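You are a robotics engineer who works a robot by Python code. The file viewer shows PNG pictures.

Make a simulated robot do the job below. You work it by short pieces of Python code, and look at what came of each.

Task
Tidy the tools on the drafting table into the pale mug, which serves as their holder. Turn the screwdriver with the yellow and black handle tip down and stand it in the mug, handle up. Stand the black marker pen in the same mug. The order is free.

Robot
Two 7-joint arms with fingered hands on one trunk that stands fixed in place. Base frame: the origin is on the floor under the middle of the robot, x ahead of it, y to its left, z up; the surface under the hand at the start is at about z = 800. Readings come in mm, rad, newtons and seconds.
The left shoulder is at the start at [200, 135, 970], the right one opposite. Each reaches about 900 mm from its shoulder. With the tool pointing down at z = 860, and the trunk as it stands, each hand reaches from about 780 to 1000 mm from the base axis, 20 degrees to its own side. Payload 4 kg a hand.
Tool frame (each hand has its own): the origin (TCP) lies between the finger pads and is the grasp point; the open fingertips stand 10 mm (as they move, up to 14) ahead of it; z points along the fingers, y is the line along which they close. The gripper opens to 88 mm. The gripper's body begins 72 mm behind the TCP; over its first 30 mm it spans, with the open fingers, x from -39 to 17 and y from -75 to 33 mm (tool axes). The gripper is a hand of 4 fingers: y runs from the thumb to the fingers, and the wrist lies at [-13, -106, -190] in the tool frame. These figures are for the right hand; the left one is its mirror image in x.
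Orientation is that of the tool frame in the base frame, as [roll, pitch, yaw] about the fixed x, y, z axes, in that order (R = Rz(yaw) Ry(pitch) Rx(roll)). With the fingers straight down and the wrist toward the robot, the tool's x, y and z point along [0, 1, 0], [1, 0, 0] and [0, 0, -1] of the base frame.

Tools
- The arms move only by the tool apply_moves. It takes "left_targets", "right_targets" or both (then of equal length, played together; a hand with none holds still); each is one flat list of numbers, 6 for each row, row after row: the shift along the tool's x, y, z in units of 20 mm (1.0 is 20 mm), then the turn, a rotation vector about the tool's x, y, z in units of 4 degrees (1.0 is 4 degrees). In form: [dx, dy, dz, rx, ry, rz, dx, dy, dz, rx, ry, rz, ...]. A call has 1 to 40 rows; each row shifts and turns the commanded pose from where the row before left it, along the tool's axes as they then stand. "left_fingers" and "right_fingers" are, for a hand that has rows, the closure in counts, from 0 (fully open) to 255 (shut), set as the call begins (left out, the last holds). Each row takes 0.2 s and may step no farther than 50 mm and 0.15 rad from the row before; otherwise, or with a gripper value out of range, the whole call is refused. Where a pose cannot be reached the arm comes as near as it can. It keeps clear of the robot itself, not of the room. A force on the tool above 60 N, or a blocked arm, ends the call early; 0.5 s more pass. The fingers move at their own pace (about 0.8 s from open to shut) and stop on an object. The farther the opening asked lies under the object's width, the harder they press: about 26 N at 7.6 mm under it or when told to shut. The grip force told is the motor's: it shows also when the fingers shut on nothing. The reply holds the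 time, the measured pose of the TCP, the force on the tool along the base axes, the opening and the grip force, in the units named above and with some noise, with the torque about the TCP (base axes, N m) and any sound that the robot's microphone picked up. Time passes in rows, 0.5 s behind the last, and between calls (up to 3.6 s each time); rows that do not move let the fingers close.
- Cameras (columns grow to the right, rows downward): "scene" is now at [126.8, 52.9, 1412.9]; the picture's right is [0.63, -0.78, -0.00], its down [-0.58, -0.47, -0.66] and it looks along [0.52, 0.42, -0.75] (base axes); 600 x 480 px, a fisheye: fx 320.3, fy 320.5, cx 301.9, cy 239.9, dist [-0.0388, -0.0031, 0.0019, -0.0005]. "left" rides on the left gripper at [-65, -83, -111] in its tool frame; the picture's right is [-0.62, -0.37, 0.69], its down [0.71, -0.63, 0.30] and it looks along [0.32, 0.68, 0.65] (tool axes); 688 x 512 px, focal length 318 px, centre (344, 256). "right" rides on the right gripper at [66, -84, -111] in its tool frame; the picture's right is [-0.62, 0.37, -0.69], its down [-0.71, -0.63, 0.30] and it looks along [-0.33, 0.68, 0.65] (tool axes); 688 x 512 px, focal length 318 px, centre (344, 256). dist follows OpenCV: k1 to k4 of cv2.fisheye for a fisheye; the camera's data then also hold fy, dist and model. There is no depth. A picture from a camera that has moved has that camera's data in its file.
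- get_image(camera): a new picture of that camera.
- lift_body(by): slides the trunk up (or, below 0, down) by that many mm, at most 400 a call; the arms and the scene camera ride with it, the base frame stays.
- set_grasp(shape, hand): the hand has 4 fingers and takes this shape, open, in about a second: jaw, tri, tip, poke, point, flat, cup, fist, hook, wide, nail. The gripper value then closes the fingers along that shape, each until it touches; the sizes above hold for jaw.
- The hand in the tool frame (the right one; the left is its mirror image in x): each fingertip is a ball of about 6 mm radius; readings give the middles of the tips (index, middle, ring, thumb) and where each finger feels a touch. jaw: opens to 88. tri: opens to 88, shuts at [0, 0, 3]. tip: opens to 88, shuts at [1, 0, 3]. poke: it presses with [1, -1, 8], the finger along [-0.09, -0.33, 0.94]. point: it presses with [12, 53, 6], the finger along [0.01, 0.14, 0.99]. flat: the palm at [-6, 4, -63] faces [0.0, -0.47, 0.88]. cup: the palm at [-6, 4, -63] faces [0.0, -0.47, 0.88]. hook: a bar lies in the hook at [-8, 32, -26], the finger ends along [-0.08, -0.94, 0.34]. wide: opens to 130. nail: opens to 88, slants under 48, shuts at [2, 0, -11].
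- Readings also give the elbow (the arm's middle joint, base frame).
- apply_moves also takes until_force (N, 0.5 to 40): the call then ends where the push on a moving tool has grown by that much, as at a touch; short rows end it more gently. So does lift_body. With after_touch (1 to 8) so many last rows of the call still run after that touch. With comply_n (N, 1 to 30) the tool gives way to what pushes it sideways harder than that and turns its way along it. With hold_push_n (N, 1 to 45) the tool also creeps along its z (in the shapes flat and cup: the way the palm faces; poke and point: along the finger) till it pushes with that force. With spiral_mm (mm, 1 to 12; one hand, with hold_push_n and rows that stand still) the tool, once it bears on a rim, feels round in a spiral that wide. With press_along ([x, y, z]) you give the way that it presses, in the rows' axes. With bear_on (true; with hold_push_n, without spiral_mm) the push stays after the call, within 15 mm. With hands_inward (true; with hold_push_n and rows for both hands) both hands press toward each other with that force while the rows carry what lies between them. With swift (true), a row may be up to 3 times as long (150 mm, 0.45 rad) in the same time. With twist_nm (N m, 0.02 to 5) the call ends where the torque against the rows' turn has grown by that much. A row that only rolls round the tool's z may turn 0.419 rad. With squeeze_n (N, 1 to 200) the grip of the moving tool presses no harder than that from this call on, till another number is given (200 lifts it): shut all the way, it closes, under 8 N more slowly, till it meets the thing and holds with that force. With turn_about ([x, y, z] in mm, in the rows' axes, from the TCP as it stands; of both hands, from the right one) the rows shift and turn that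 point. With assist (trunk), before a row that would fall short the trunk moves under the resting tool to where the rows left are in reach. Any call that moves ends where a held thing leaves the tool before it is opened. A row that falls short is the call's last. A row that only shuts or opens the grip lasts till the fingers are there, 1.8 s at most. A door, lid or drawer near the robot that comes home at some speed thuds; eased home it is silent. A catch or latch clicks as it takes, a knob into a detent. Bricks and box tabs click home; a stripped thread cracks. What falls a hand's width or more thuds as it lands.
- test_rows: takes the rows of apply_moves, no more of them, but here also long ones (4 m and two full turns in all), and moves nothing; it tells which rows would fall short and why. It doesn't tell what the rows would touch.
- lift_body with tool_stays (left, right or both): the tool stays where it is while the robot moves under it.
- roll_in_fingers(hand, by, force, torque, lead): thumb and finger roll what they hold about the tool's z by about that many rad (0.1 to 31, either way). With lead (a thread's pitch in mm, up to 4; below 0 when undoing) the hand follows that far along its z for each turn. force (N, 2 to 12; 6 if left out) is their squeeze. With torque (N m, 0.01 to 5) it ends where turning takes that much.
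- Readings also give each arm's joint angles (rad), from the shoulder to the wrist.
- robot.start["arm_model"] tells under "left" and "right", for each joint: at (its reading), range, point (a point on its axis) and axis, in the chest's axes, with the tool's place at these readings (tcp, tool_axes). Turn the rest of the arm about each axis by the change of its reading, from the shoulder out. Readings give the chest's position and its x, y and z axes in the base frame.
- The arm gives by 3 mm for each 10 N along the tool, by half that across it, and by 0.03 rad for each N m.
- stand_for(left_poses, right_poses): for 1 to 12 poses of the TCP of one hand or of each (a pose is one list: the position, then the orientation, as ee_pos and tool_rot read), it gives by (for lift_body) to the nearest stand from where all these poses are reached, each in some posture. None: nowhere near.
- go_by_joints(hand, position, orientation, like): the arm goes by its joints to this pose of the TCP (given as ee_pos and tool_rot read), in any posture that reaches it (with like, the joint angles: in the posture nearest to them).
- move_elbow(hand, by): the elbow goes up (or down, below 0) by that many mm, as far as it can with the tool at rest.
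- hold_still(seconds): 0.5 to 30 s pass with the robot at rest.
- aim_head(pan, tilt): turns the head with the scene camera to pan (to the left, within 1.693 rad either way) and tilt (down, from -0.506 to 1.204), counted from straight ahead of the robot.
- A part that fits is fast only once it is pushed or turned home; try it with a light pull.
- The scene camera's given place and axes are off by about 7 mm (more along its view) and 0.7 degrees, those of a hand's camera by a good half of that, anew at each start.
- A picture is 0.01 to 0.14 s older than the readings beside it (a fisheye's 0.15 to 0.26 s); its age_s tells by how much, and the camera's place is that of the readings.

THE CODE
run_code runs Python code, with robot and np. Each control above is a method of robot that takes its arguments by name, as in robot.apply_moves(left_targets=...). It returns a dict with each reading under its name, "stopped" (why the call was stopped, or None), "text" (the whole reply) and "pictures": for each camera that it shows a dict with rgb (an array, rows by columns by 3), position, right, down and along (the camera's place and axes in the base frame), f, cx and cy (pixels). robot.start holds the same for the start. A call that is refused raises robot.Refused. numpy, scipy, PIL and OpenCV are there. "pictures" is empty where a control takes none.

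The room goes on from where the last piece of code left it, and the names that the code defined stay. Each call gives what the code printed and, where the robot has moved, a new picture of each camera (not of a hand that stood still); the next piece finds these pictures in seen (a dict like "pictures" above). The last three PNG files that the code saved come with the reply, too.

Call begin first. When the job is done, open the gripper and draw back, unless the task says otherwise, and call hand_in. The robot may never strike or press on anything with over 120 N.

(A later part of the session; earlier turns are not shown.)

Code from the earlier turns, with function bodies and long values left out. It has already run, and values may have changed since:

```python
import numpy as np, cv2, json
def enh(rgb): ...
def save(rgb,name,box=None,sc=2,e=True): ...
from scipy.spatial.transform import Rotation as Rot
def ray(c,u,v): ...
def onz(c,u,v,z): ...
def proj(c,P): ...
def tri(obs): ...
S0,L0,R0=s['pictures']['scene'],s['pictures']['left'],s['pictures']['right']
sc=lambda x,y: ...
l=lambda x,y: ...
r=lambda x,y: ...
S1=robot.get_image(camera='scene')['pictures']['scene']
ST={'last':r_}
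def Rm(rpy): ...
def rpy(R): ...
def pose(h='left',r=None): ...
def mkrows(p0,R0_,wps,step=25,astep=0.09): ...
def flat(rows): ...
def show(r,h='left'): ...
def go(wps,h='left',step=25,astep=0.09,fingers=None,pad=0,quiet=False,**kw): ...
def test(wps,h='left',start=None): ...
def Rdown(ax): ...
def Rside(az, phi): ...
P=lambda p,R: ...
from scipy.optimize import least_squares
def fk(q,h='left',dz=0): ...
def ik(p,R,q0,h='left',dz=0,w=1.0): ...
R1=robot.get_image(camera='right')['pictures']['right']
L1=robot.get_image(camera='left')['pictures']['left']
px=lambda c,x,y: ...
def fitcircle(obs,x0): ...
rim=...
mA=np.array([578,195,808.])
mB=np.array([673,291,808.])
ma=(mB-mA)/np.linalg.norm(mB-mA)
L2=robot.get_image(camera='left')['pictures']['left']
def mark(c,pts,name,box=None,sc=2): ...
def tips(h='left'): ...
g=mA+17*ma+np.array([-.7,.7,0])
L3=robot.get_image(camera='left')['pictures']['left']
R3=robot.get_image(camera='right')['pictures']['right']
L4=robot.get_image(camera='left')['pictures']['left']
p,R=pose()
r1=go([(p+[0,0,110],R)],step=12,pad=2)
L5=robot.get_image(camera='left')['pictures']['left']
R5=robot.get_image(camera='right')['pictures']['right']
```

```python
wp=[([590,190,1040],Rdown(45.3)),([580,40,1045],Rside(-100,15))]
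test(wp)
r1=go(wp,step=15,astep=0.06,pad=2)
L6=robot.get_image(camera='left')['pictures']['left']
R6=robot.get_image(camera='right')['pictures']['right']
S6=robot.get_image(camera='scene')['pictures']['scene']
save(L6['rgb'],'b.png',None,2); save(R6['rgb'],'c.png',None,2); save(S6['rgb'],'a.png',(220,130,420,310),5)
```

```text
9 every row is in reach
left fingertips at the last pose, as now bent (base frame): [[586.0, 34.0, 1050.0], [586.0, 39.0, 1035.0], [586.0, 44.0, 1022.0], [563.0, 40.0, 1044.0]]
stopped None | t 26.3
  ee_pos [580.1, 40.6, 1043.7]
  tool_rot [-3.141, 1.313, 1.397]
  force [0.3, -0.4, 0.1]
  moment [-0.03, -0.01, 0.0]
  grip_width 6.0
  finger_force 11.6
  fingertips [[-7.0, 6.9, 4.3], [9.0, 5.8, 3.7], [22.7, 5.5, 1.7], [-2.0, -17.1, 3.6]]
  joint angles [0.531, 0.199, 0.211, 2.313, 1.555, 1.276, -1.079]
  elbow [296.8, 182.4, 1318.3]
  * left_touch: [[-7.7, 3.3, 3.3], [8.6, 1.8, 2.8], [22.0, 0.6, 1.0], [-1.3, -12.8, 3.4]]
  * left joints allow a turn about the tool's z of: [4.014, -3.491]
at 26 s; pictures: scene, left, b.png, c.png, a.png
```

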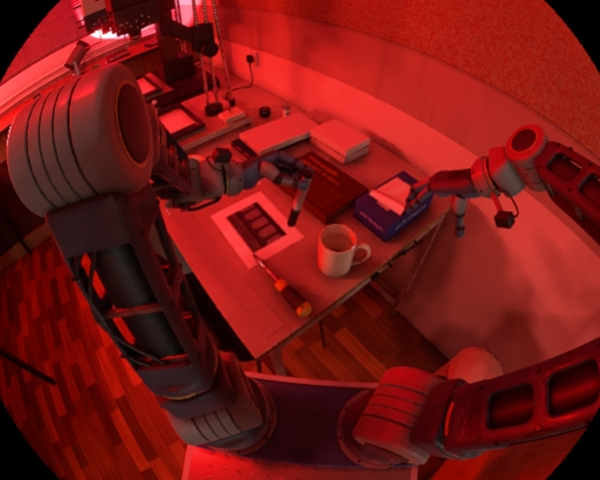

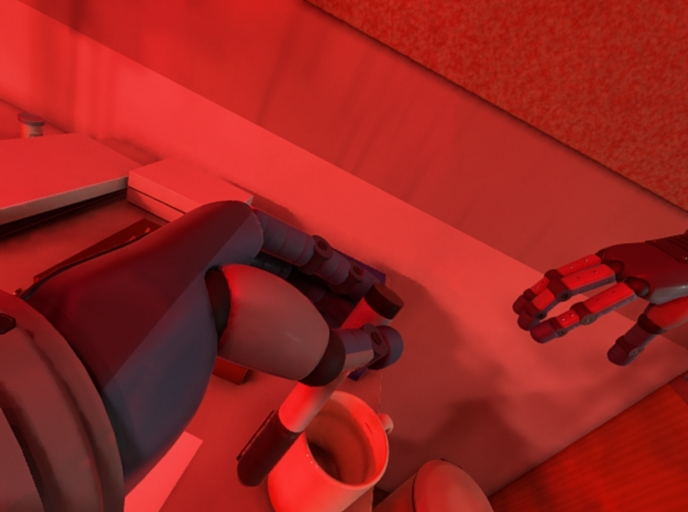

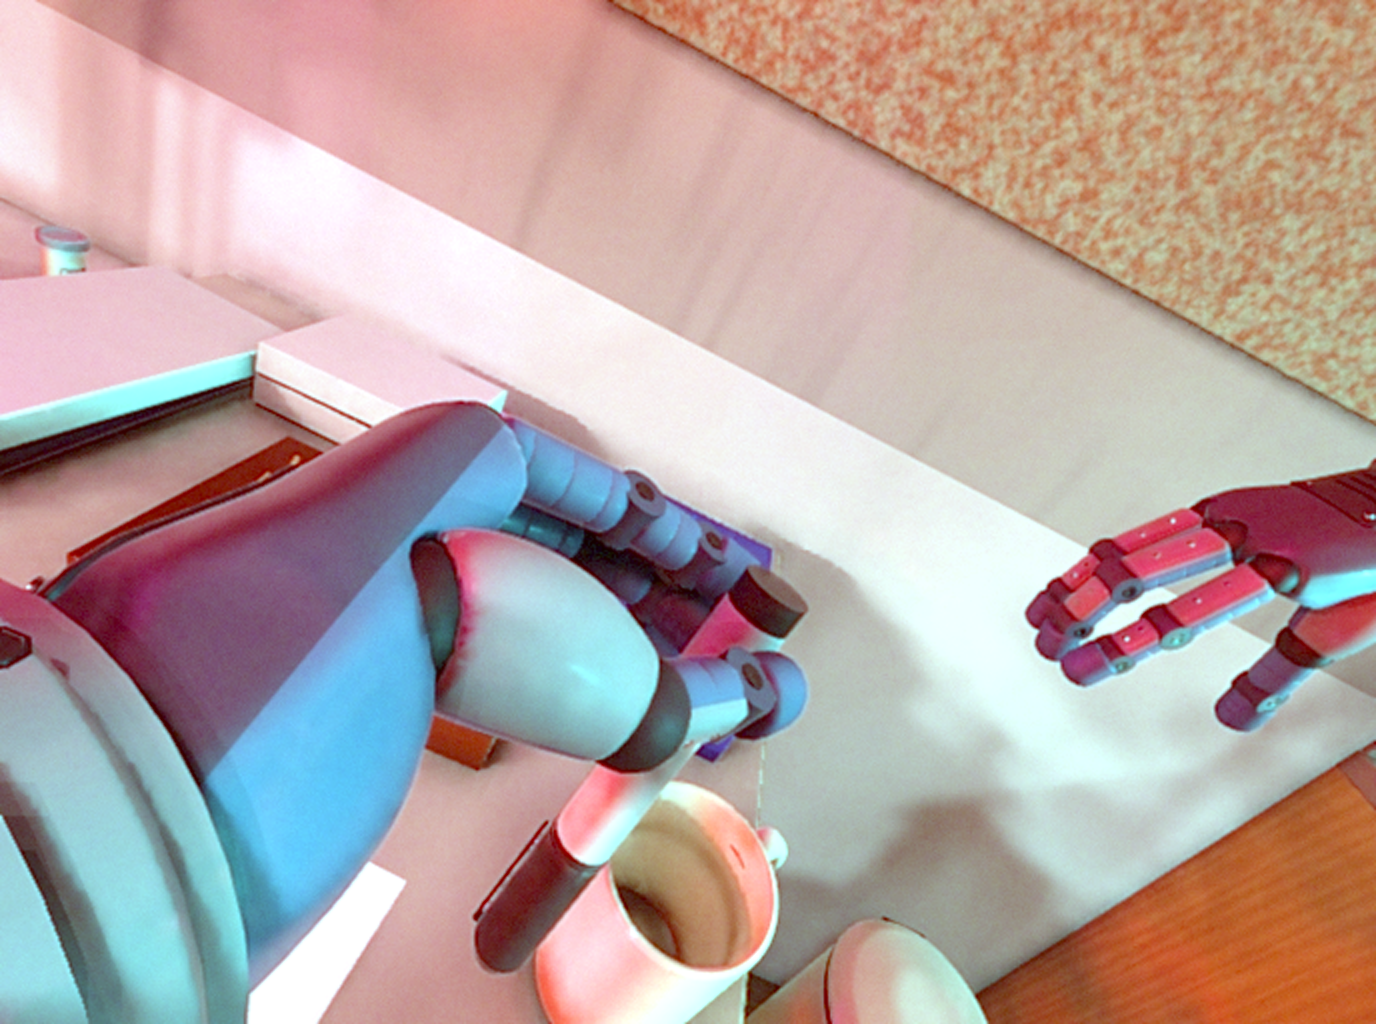

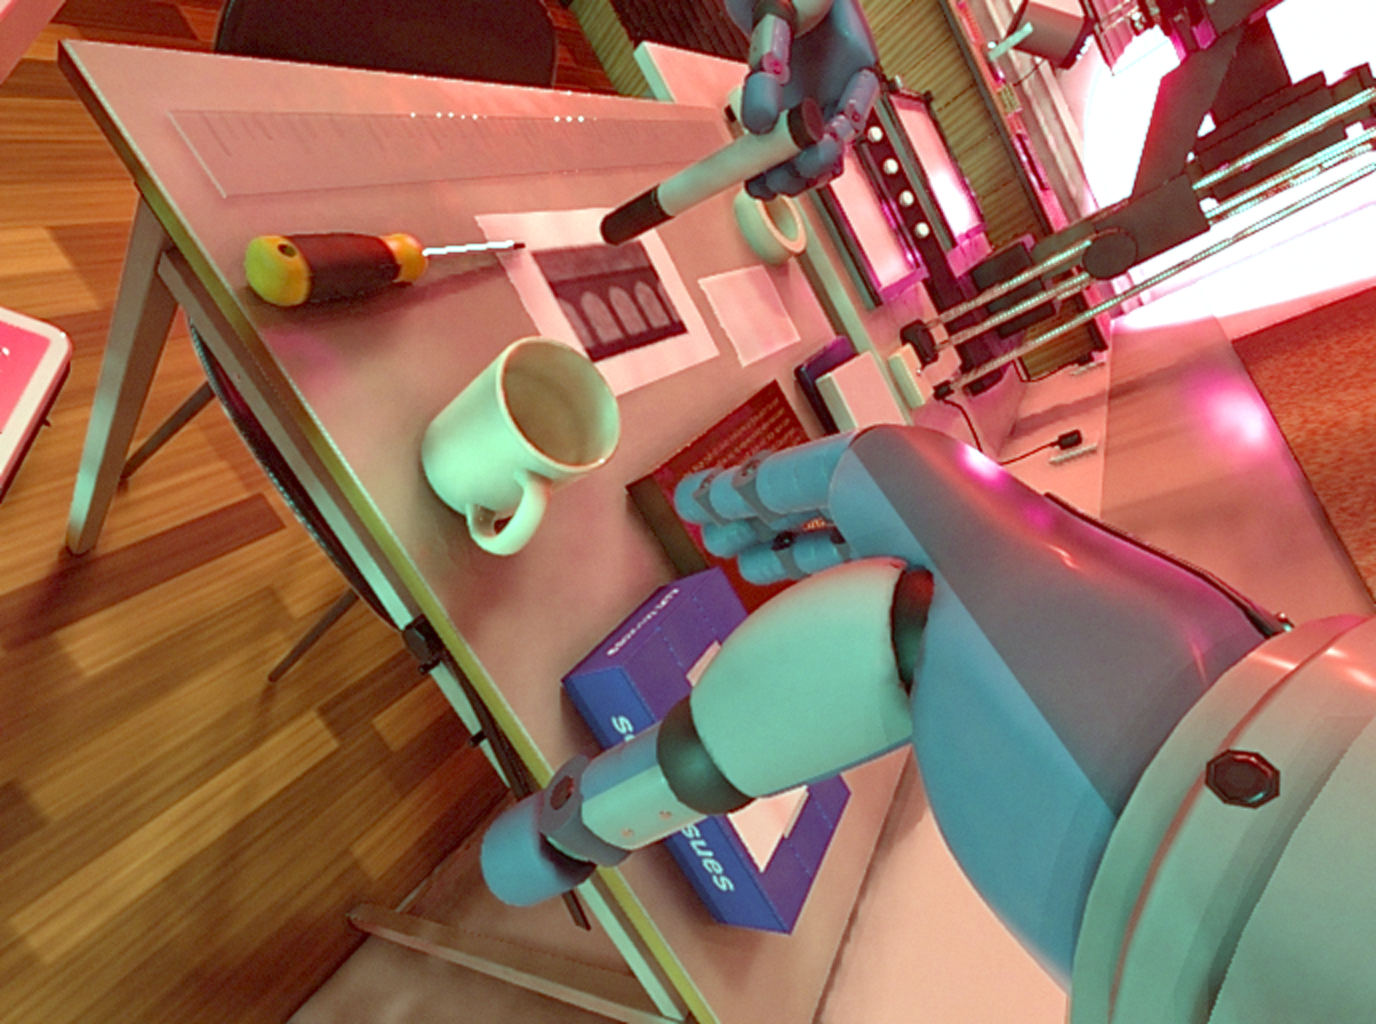

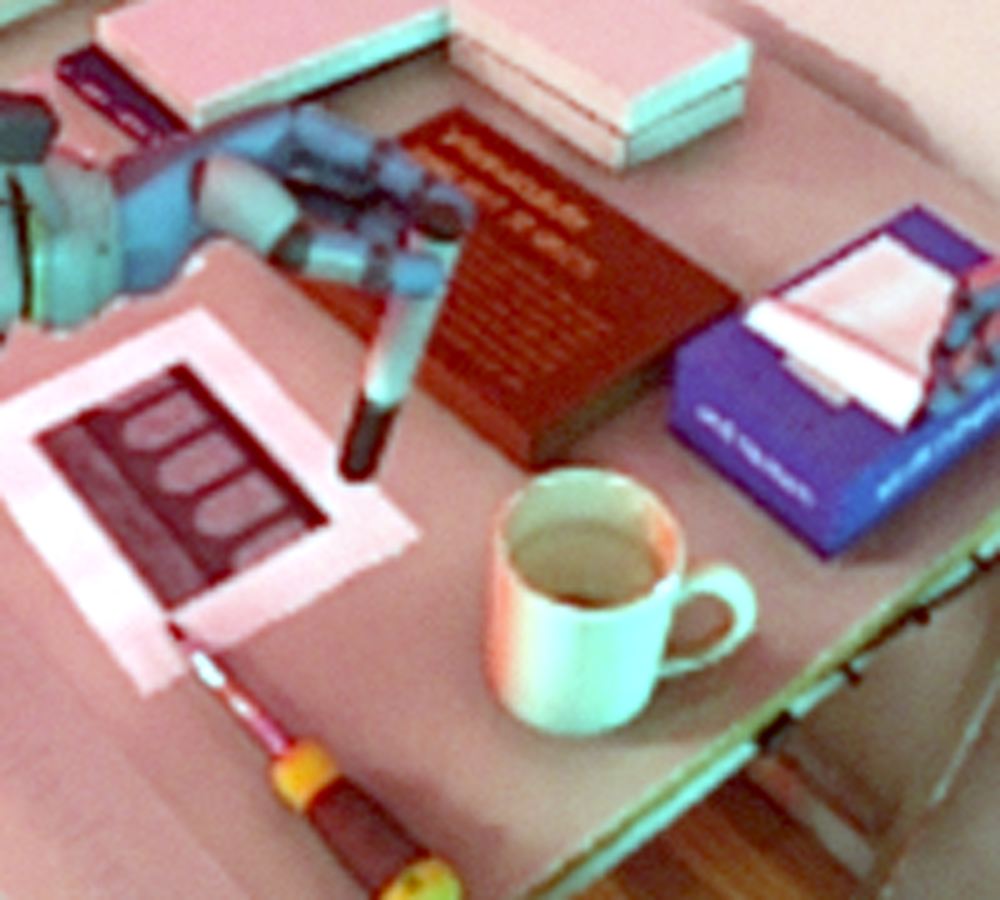

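```python
for c,n in [(L0,'L'),(L1,'L'),(L2,'L'),(L3,'L'),(L4,'L'),(L5,'L'),(L6,'L'),(R0,'R'),(R1,'R'),(R3,'R'),(R5,'R'),(R6,'R'),(S0,'S'),(S1,'S'),(S6,'S')]: c['n']=n
OFF={'L':np.zeros(6),'R':np.zeros(6),'S':np.zeros(6)}
def cor(c,off=None):
    o=(off or OFF)[c['n']]; M=np.c_[c['right'],c['down'],c['along']]; M2=M@Rot.from_rotvec(o[3:]).as_matrix()
    d=dict(c); d['position']=c['position']+M@o[:3]; d['right'],d['down'],d['along']=M2.T; return d
s1=lambda x,y:(S1,130+x/4-.4,80+y/4-.4)
s6=lambda x,y:(S6,220+x/5-.4,130+y/5-.4)
p6,R6t=pose()
F=[ # (z or None, observations)
(800,[sc(484,608),px(L0,1318,10),px(R0,198,330),px(L1,820,350),px(L2,721,279),(L3,330,105),s1(712,595)]),
(800,[px(L0,901,400),px(L1,716,880),px(R1,645,213),s1(328,545)]),
(800,[px(L0,1259,246),px(L1,938,541),px(R1,547,278),px(L2,826,490),s1(524,668)]),
(800,[px(L0,1240,92),px(L1,811,427),px(R0,110,245),px(R1,616,383),px(L2,706,367),sc(422,573),s1(643,590)]),
(800,[px(R0,300,384),px(L1,803,287),px(L2,711,212),px(R1,626,489),px(L6,478,769),sc(555,620),s1(785,575)]),
(800,[px(L5,857,331),px(L6,406,881),s6(420,535)]),
(800,[px(L5,1116,570),px(R6,475,216),s6(147,697)]),
(None,[px(L0,1290,283),px(L1,999,567),px(R1,527,245),px(L2,887,519)]),
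(None,[px(L1,1246,335),px(R1,420,254),px(L2,1192,200)]),
(None,[px(L6,496,962),px(R6,606,231),s6(357,472)]),  # marker cap end
(None,[px(L6,777,592),px(R6,812,121),s6(440,215)]),  # marker back end
]
rimL6=[px(L6,*p) for p in [(680,783),(730,808),(765,850),(779,905),(765,955),(725,977),(670,965),(630,925),(610,880)]]
rimS=[s6(*p) for p in [(585,467),(650,487),(686,545),(660,597),(595,615),(525,592),(496,540),(525,485)]]
RIM=rim+rimL6+rimS+[px(L1,*p) for p in [(835,50),(845,70),(875,79),(920,64),(965,34)]]
X0=[tri(o)[0] for z,o in F]
def unpack(x): return {'L':x[:6],'R':x[6:12],'S':x[12:18]},x[18:22],x[22:].reshape(-1,3)
def res(x):
    off,m,Ps=unpack(x); out=[]
    for k,(a,b) in dict(L=(3,.006),R=(3,.006),S=(7,.012)).items(): out+=list(off[k][:3]/a)+list(off[k][3:]/b)
    for (z,o),Pp in zip(F,Ps):
        for c,u,v in o: out+=list((proj(cor(c,off),Pp)-[u,v])/0.9)
        if z: out.append((Pp[2]-z)/.5)
    for c,u,v in RIM: out.append((np.linalg.norm(onz(cor(c,off),u,v,m[2])[:2]-m[:2])-m[3])/1.5)
    return np.array(out)
o=least_squares(res,np.r_[np.zeros(18),[570,-27,888,40],np.ravel(X0)],loss='soft_l1',x_scale='jac')
OFF,mug,Ps=unpack(o.x); print({k:v.round(3) for k,v in OFF.items()}); print('mug',mug.round(1)); print(Ps.round(1)); print(np.abs(o.fun).max(),np.std(o.fun))
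capT=R6t.T@(Ps[-2]-p6); backT=R6t.T@(Ps[-1]-p6); print(capT,backT,np.linalg.norm(capT-backT))
def pic(cam):
    c=robot.get_image(camera=cam)['pictures'][cam]; c['n']=cam[0].upper(); return cor(c)
ring=lambda z,r_:[np.array([mug[0]+r_*np.cos(t),mug[1]+r_*np.sin(t),z]) for t in np.linspace(0,6.283,25)]
mark(cor(L6),ring(mug[2],mug[3])+tips()+[Ps[-1],Ps[-2]],'b.png',(200,230,450,512),4)
mark(cor(R6),ring(mug[2],mug[3])+ring(800,mug[3])+tips()+[Ps[-1],Ps[-2]],'c.png',(190,20,450,290),4)
```

```text
{'L': array([-2.758, -1.571, -0.5  , -0.004,  0.007,  0.003]), 'R': array([ 3.958, -0.406, -1.124,  0.004,  0.006, -0.007]), 'S': array([ 6.146e+00, -3.087e+00, -5.180e-01,  5.000e-03,  0.000e+00,
        4.000e-03])}
mug [570.4 -31.  894.   39.2]
[[ 670.9   40.5  799.6]
 [ 692.5  302.1  799.9]
 [ 600.5  148.1  800.1]
 [ 670.1   85.   800.3]
 [ 687.9   -3.5  800.2]
 [ 643.8   47.2  799.9]
 [ 535.9  164.7  799.8]
 [ 574.6  160.7  805.6]
 [ 502.1   89.8  812.8]
 [ 565.1   67.6  926.7]
 [ 576.9   33.8 1057.2]]
2.4583172600060896 0.622024975655262
[119.25966773 -19.47649163   6.69181691] [-14.90080572  -1.93998339   3.58803753] 135.33733854768366
at 26 s; pictures: b.png, c.png
```

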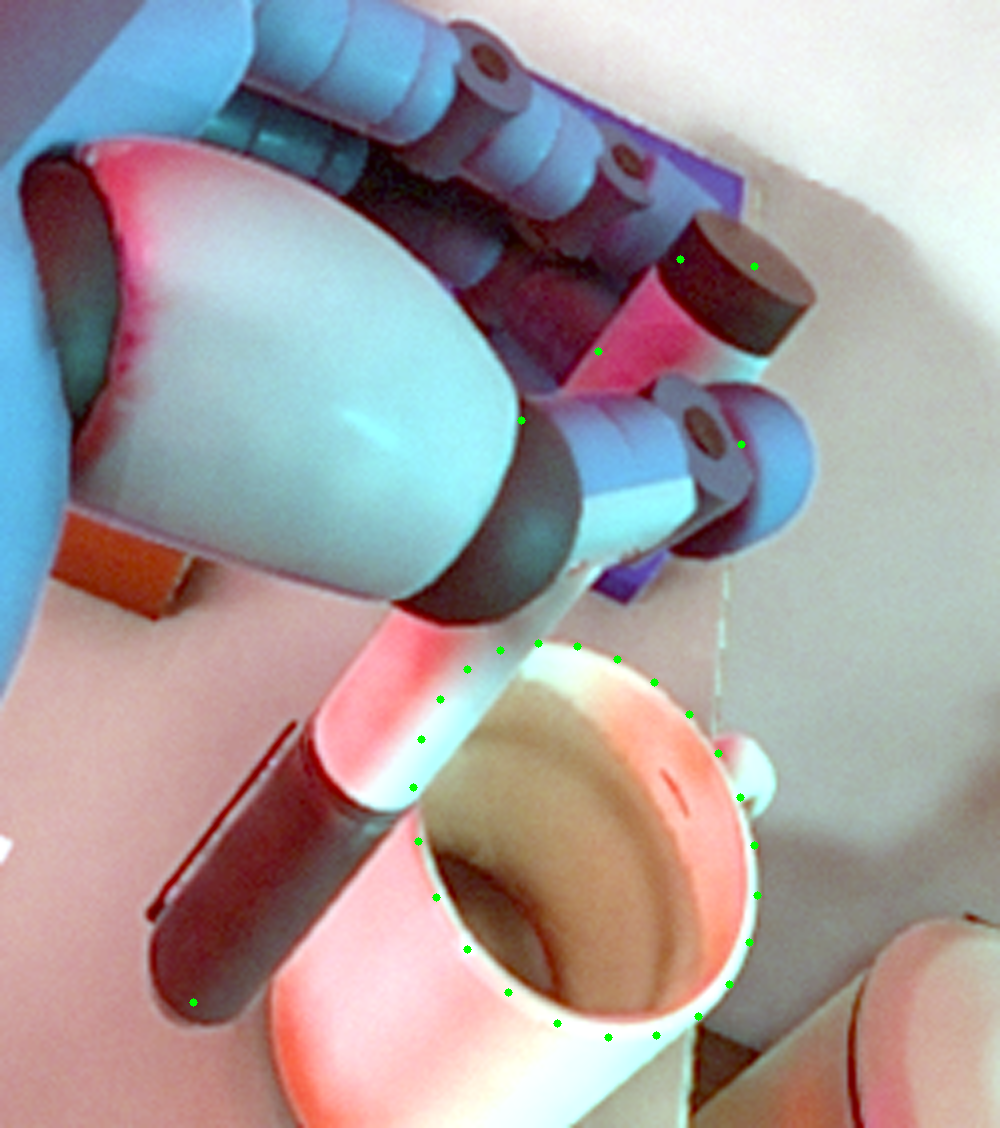

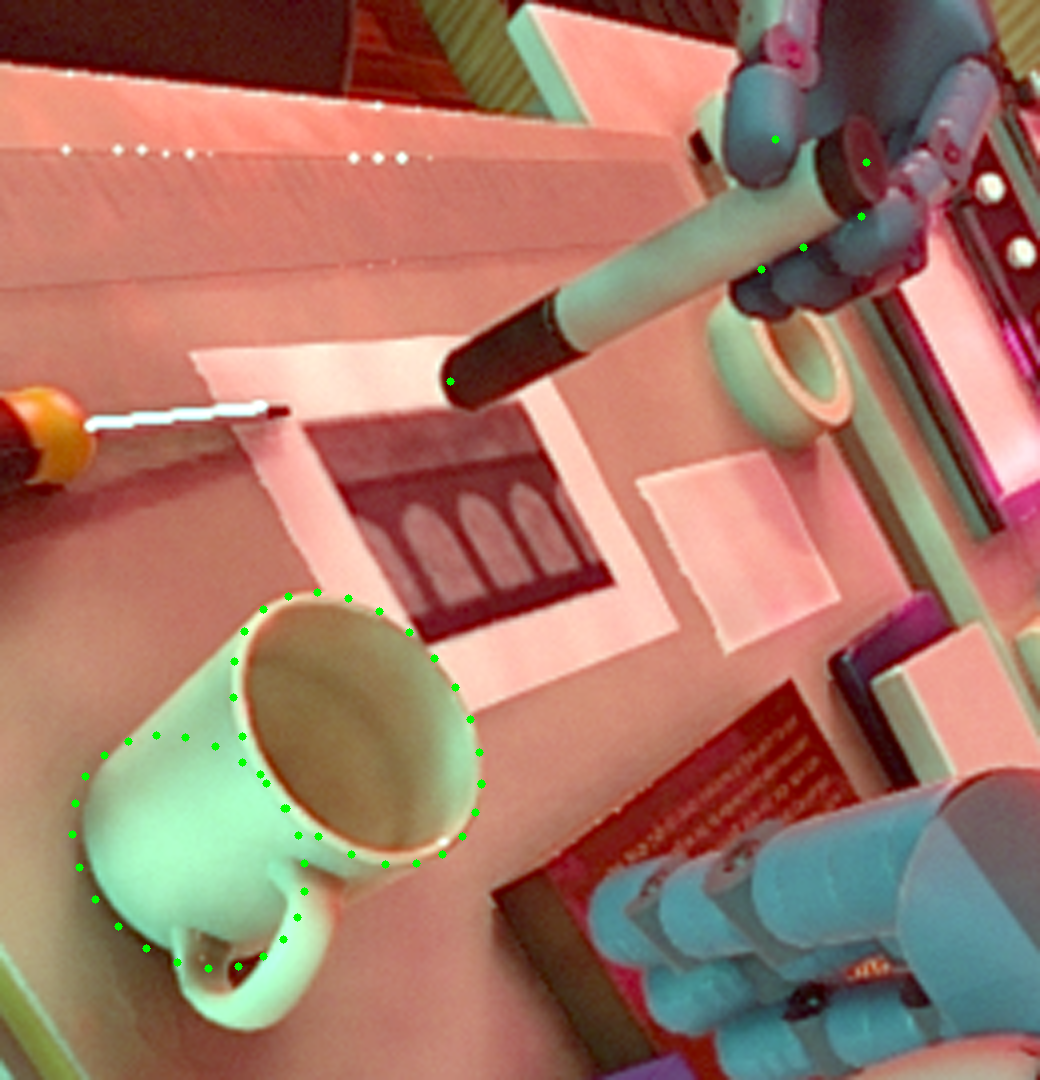

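```python
Rp=Rside(-100,16)
axw=Rp@(backT-capT);axw/=np.linalg.norm(axw);print(axw,np.degrees(np.arccos(axw[2])))
endB=np.array([mug[0]+3,mug[1]+18,807.])
capat=lambda z:endB+axw*(z-807)/axw[2]
tcp_for=lambda z:capat(z)-Rp@capT
print(capat(905),tcp_for(905),tcp_for(807))
test([(tcp_for(905)+[0,0,25],Rp),(tcp_for(905),Rp),(tcp_for(803),Rp)])
r1=go([(tcp_for(905)+[0,0,25],Rp),(tcp_for(905),Rp)],step=10,pad=2)
def held(T): p,R=pose(); return p+R@T
L7,R7=pic('left'),pic('right')
mark(L7,ring(mug[2],mug[3])+[held(capT)],'b.png',(150,230,450,512),4)
mark(R7,ring(mug[2],mug[3])+[held(capT)],'c.png',(190,40,470,290),4)
```

```text
[ 0.08398813 -0.26987969  0.95922414] 16.418220948452845
[581.96388094 -40.5977273  905.        ] [ 596.55325222  -70.01793632 1021.48426518] [587.97252944 -42.44543367 923.48426518]
5 every row is in reach
left fingertips at the last pose, as now bent (base frame): [[593.0, -48.0, 925.0], [593.0, -43.0, 910.0], [593.0, -37.0, 897.0], [570.0, -41.0, 920.0]]
stopped None | t 30.0
  ee_pos [597.4, -70.8, 1022.7]
  tool_rot [3.14, 1.292, 1.394]
  force [0.5, 0.0, 0.6]
  moment [0.0, -0.02, -0.01]
  grip_width 6.0
  finger_force 11.6
  fingertips [[-7.0, 6.9, 4.3], [9.0, 5.8, 3.7], [22.7, 5.5, 1.7], [-2.0, -17.1, 3.6]]
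  joint angles [0.307, 0.248, 0.353, 2.335, 1.871, 1.037, -1.215]
  elbow [319.1, 160.0, 1310.7]
  * left_touch: [[-7.3, 4.1, 3.6], [8.9, 1.5, 2.6], [22.6, 0.7, 1.4], [-1.2, -13.2, 3.6]]
  * left joints allow a turn about the tool's z of: [2.269, -3.665]
at 30 s; pictures: scene, left, b.png, c.png
```

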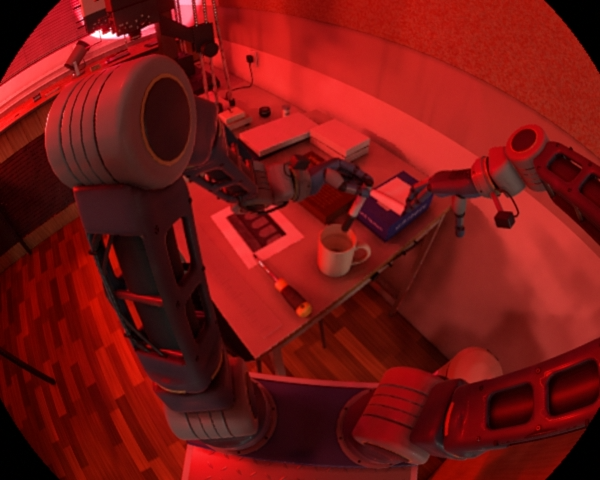

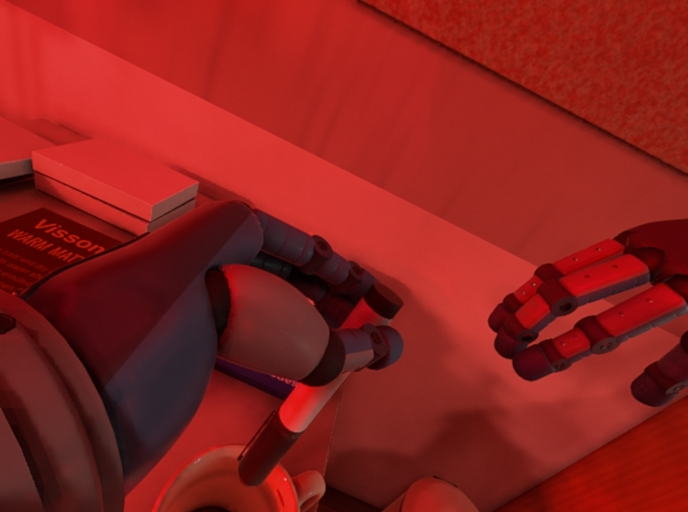

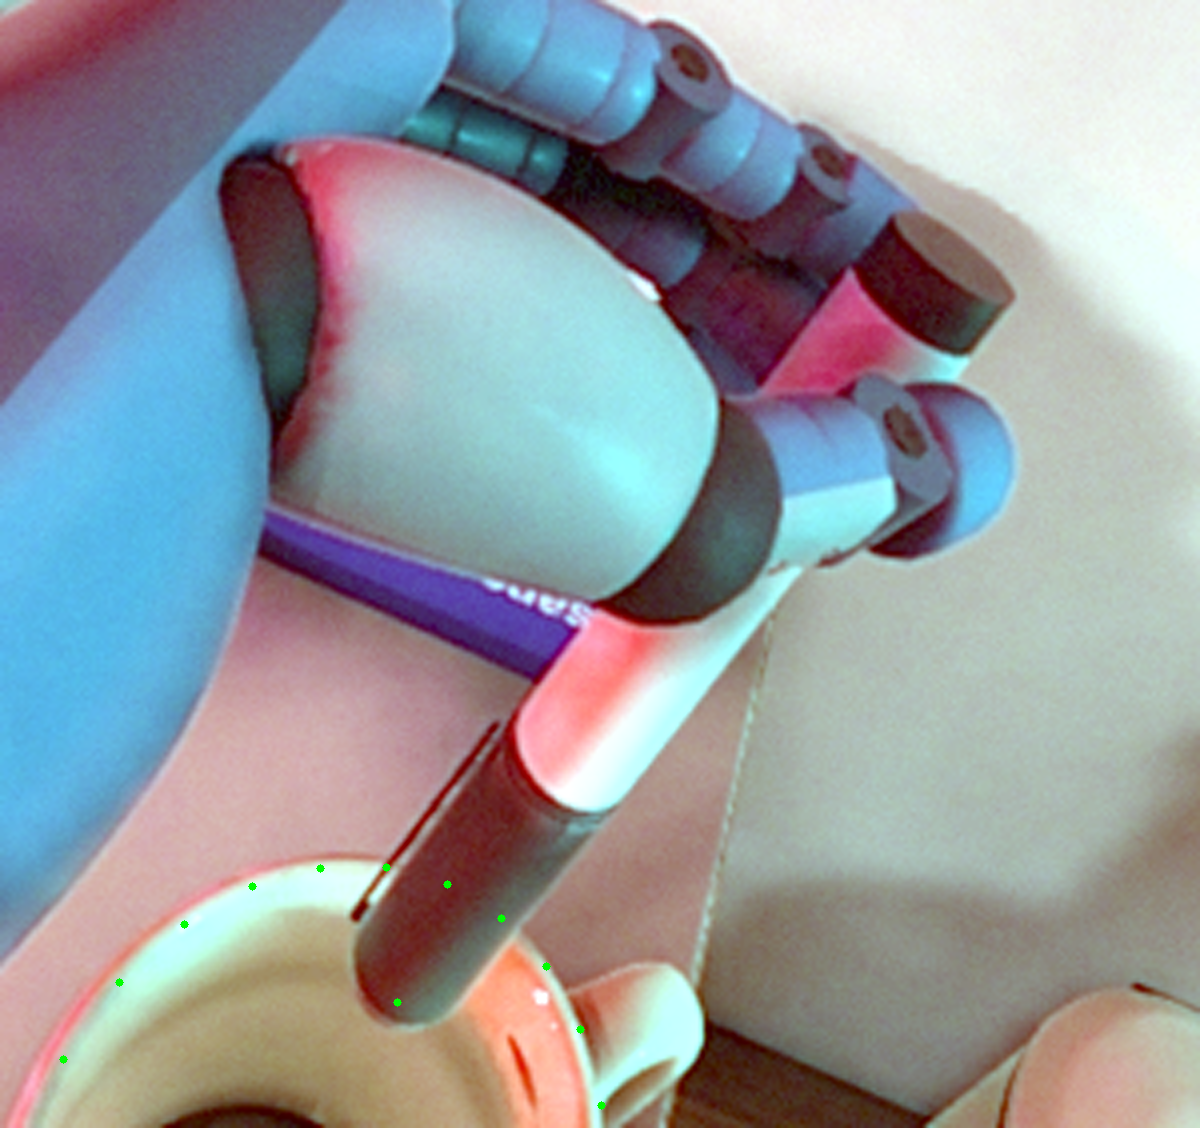

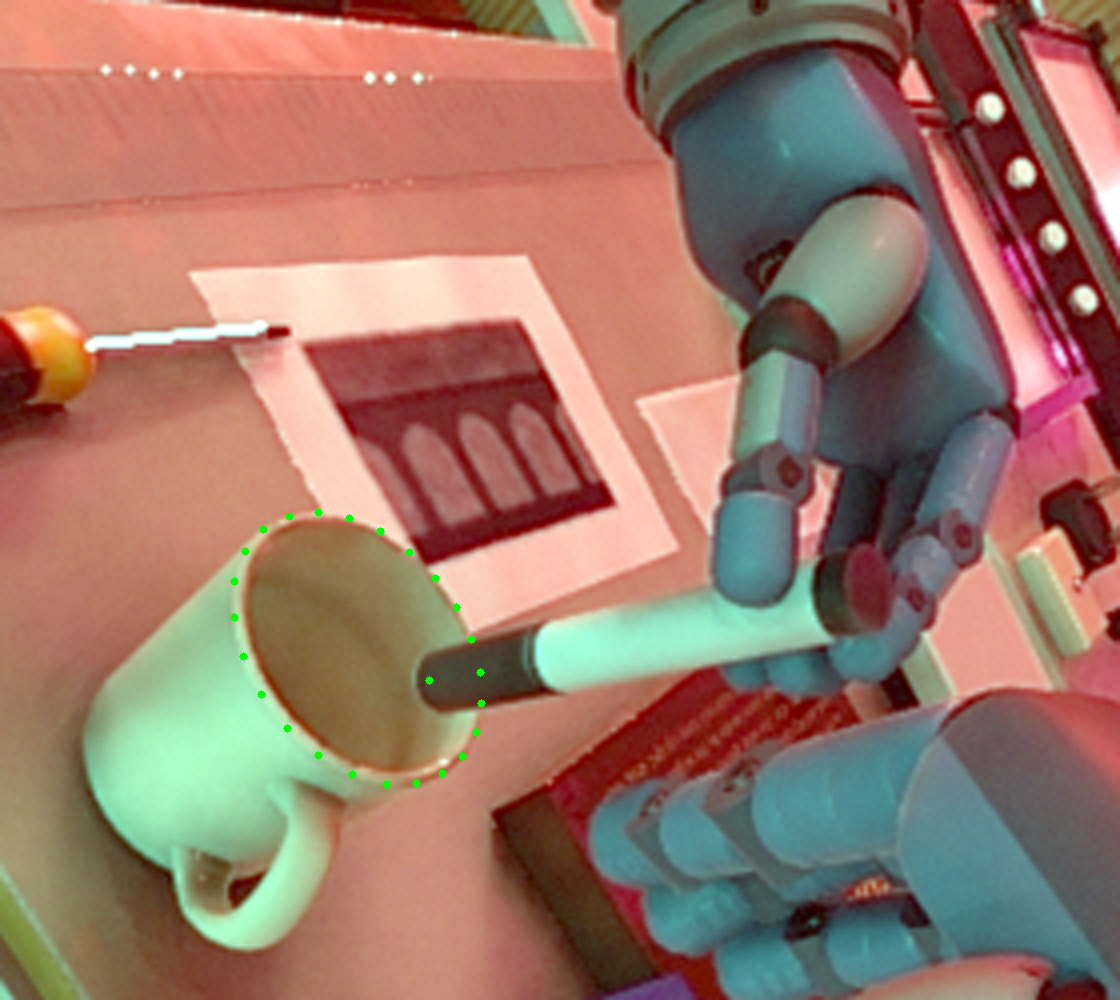

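```python
r1=go([(tcp_for(825),Rp)],step=5,until_force=3,quiet=True); print(r1['stopped'],held(capT))
if not r1['stopped']:
    r1=go([(tcp_for(802),Rp)],step=1.2,until_force=2)
print(held(capT),np.round(tips(),1))
L8,R8=pic('left'),pic('right')
mark(L8,ring(mug[2],mug[3])+[held(capT)],'b.png',(200,230,500,512),4)
mark(R8,ring(mug[2],mug[3])+[held(capT)],'c.png',(190,80,400,290),5)
```

```text
None [574.87317849 -17.73040432 825.19514691]
stopped stopped in row 20 (left hand): the force on the tool changed by as much as was asked; the commanded pose now lies on the row's line, as far along as the tool got | t 38.3
  ee_pos [588.7, -42.0, 923.1]
  tool_rot [3.14, 1.292, 1.394]
  force [-0.3, -0.5, 0.7]
  moment [0.0, 0.0, 0.0]
  grip_width 6.1
  finger_force 11.2
  fingertips [[-7.0, 6.9, 4.3], [9.0, 5.8, 3.7], [22.7, 5.5, 1.7], [-2.5, -16.0, 3.7]]
  joint angles [0.351, 0.531, 0.309, 2.405, 1.908, 1.124, -1.578]
  elbow [404.9, 200.7, 1265.6]
  * left_touch: [[-7.9, 3.9, 3.4], [9.0, 1.6, 2.2], [21.7, 0.9, 1.0], [-1.6, -13.4, 2.7]]
  * left joints allow a turn about the tool's z of: [4.014, -4.014]
  * stopped in row 20 (left hand): the force on the tool changed by as much as was asked; the commanded pose now lies on the row's line, as far along as the tool got
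[574.17317849 -12.63040432 806.59514691] [[594.4 -49.2 928.6]
 [594.2 -44.1 913.4]
 [594.9 -38.4 900.8]
 [572.2 -43.4 924.5]]
at 38 s; pictures: scene, left, b.png, c.png
```

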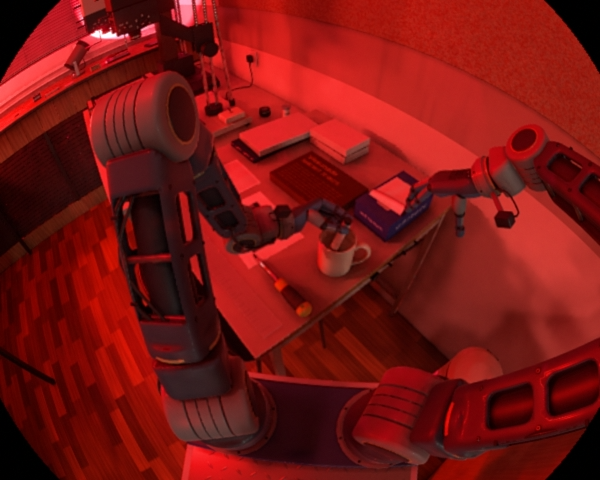

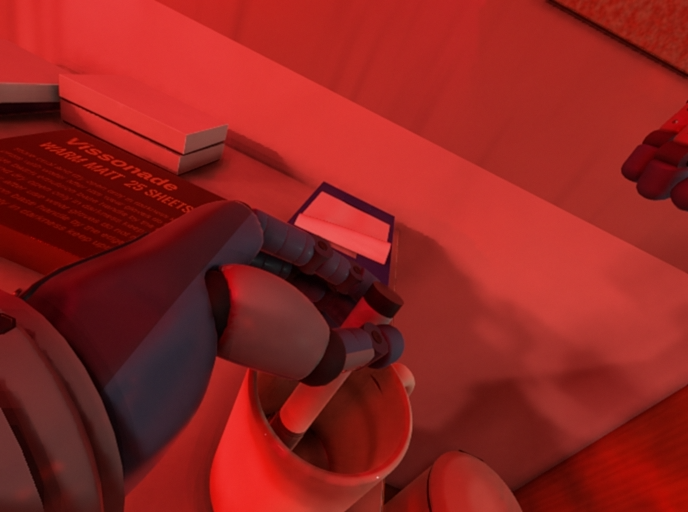

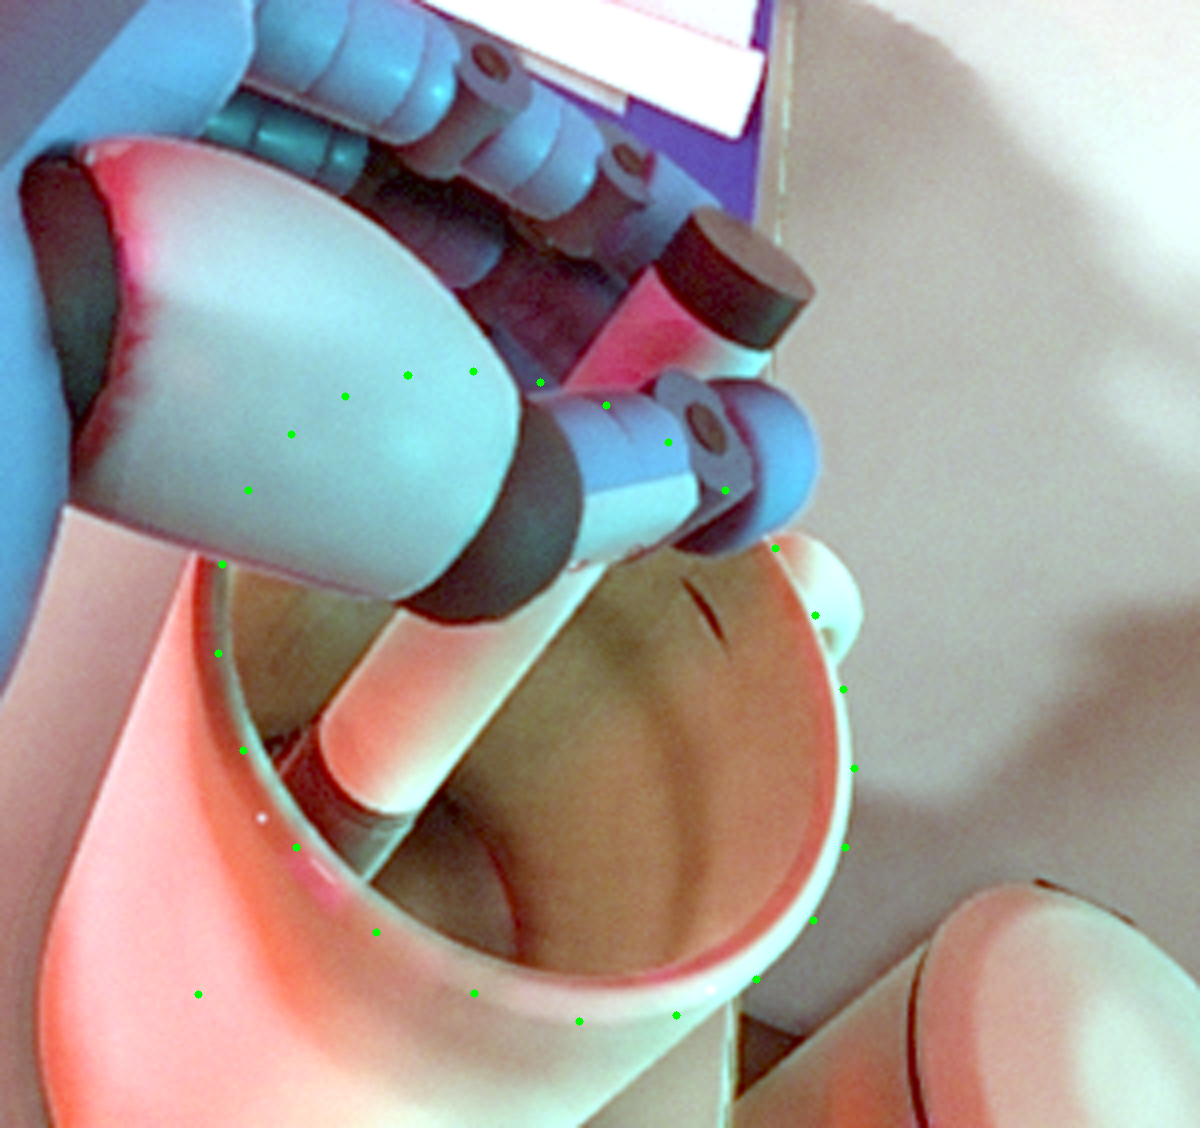

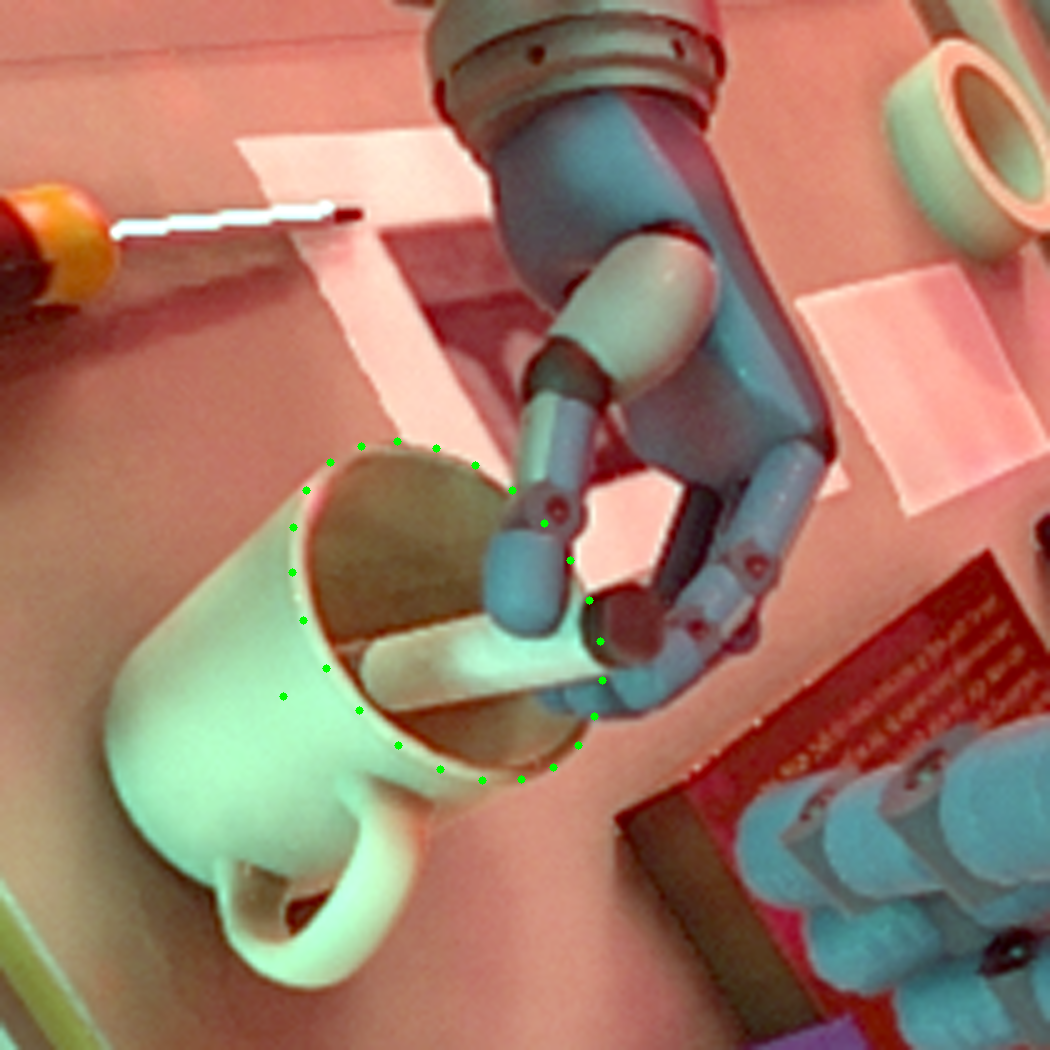

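```python
p,R=pose()
r1=go([(p+[0,0,2.5],R)],step=2,quiet=True)
r1=robot.apply_moves(left_targets=[0]*6*4,left_fingers=150); ST['last']=r1; show(r1)
R9=pic('right')
p,R=pose()
r1=go([(p-R[:,2]*25+[0,0,15],R),(p-R[:,2]*60+[0,0,70],R)],step=8,pad=2)
L10,R10=pic('left'),pic('right')
mark(R9,ring(mug[2],mug[3]),'a.png',(190,80,400,290),5)
mark(L10,ring(mug[2],mug[3]),'b.png',(200,230,500,512),4)
mark(R10,ring(mug[2],mug[3]),'c.png',(190,80,400,290),5)
```

```text
stopped None | t 40.8
  ee_pos [588.5, -41.9, 925.5]
  tool_rot [3.14, 1.292, 1.394]
  force [0.3, -0.1, -0.3]
  moment [0.02, 0.02, -0.02]
  grip_width 35.6
  finger_force 0.0
  fingertips [[-4.8, 24.1, 2.9], [9.6, 24.2, 2.6], [23.7, 24.7, 0.6], [-0.4, -24.6, 3.4]]
  joint angles [0.351, 0.524, 0.309, 2.405, 1.906, 1.124, -1.571]
  elbow [399.5, 196.8, 1266.1]
  * left joints allow a turn about the tool's z of: [4.014, -4.014]
stopped None | t 44.3
  ee_pos [598.7, 13.9, 1011.9]
  tool_rot [3.14, 1.292, 1.394]
  force [0.0, 0.1, -0.3]
  moment [0.02, 0.01, -0.02]
  grip_width 35.6
  finger_force 0.0
  fingertips [[-4.8, 24.1, 2.9], [9.6, 24.2, 2.6], [23.7, 24.7, 0.6], [-0.4, -24.6, 3.4]]
  joint angles [0.471, 0.291, 0.255, 2.309, 1.642, 1.185, -1.185]
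  elbow [326.5, 189.6, 1305.9]
  * left joints allow a turn about the tool's z of: [4.014, -3.665]
at 44 s; pictures: scene, left, a.png, b.png, c.png
```

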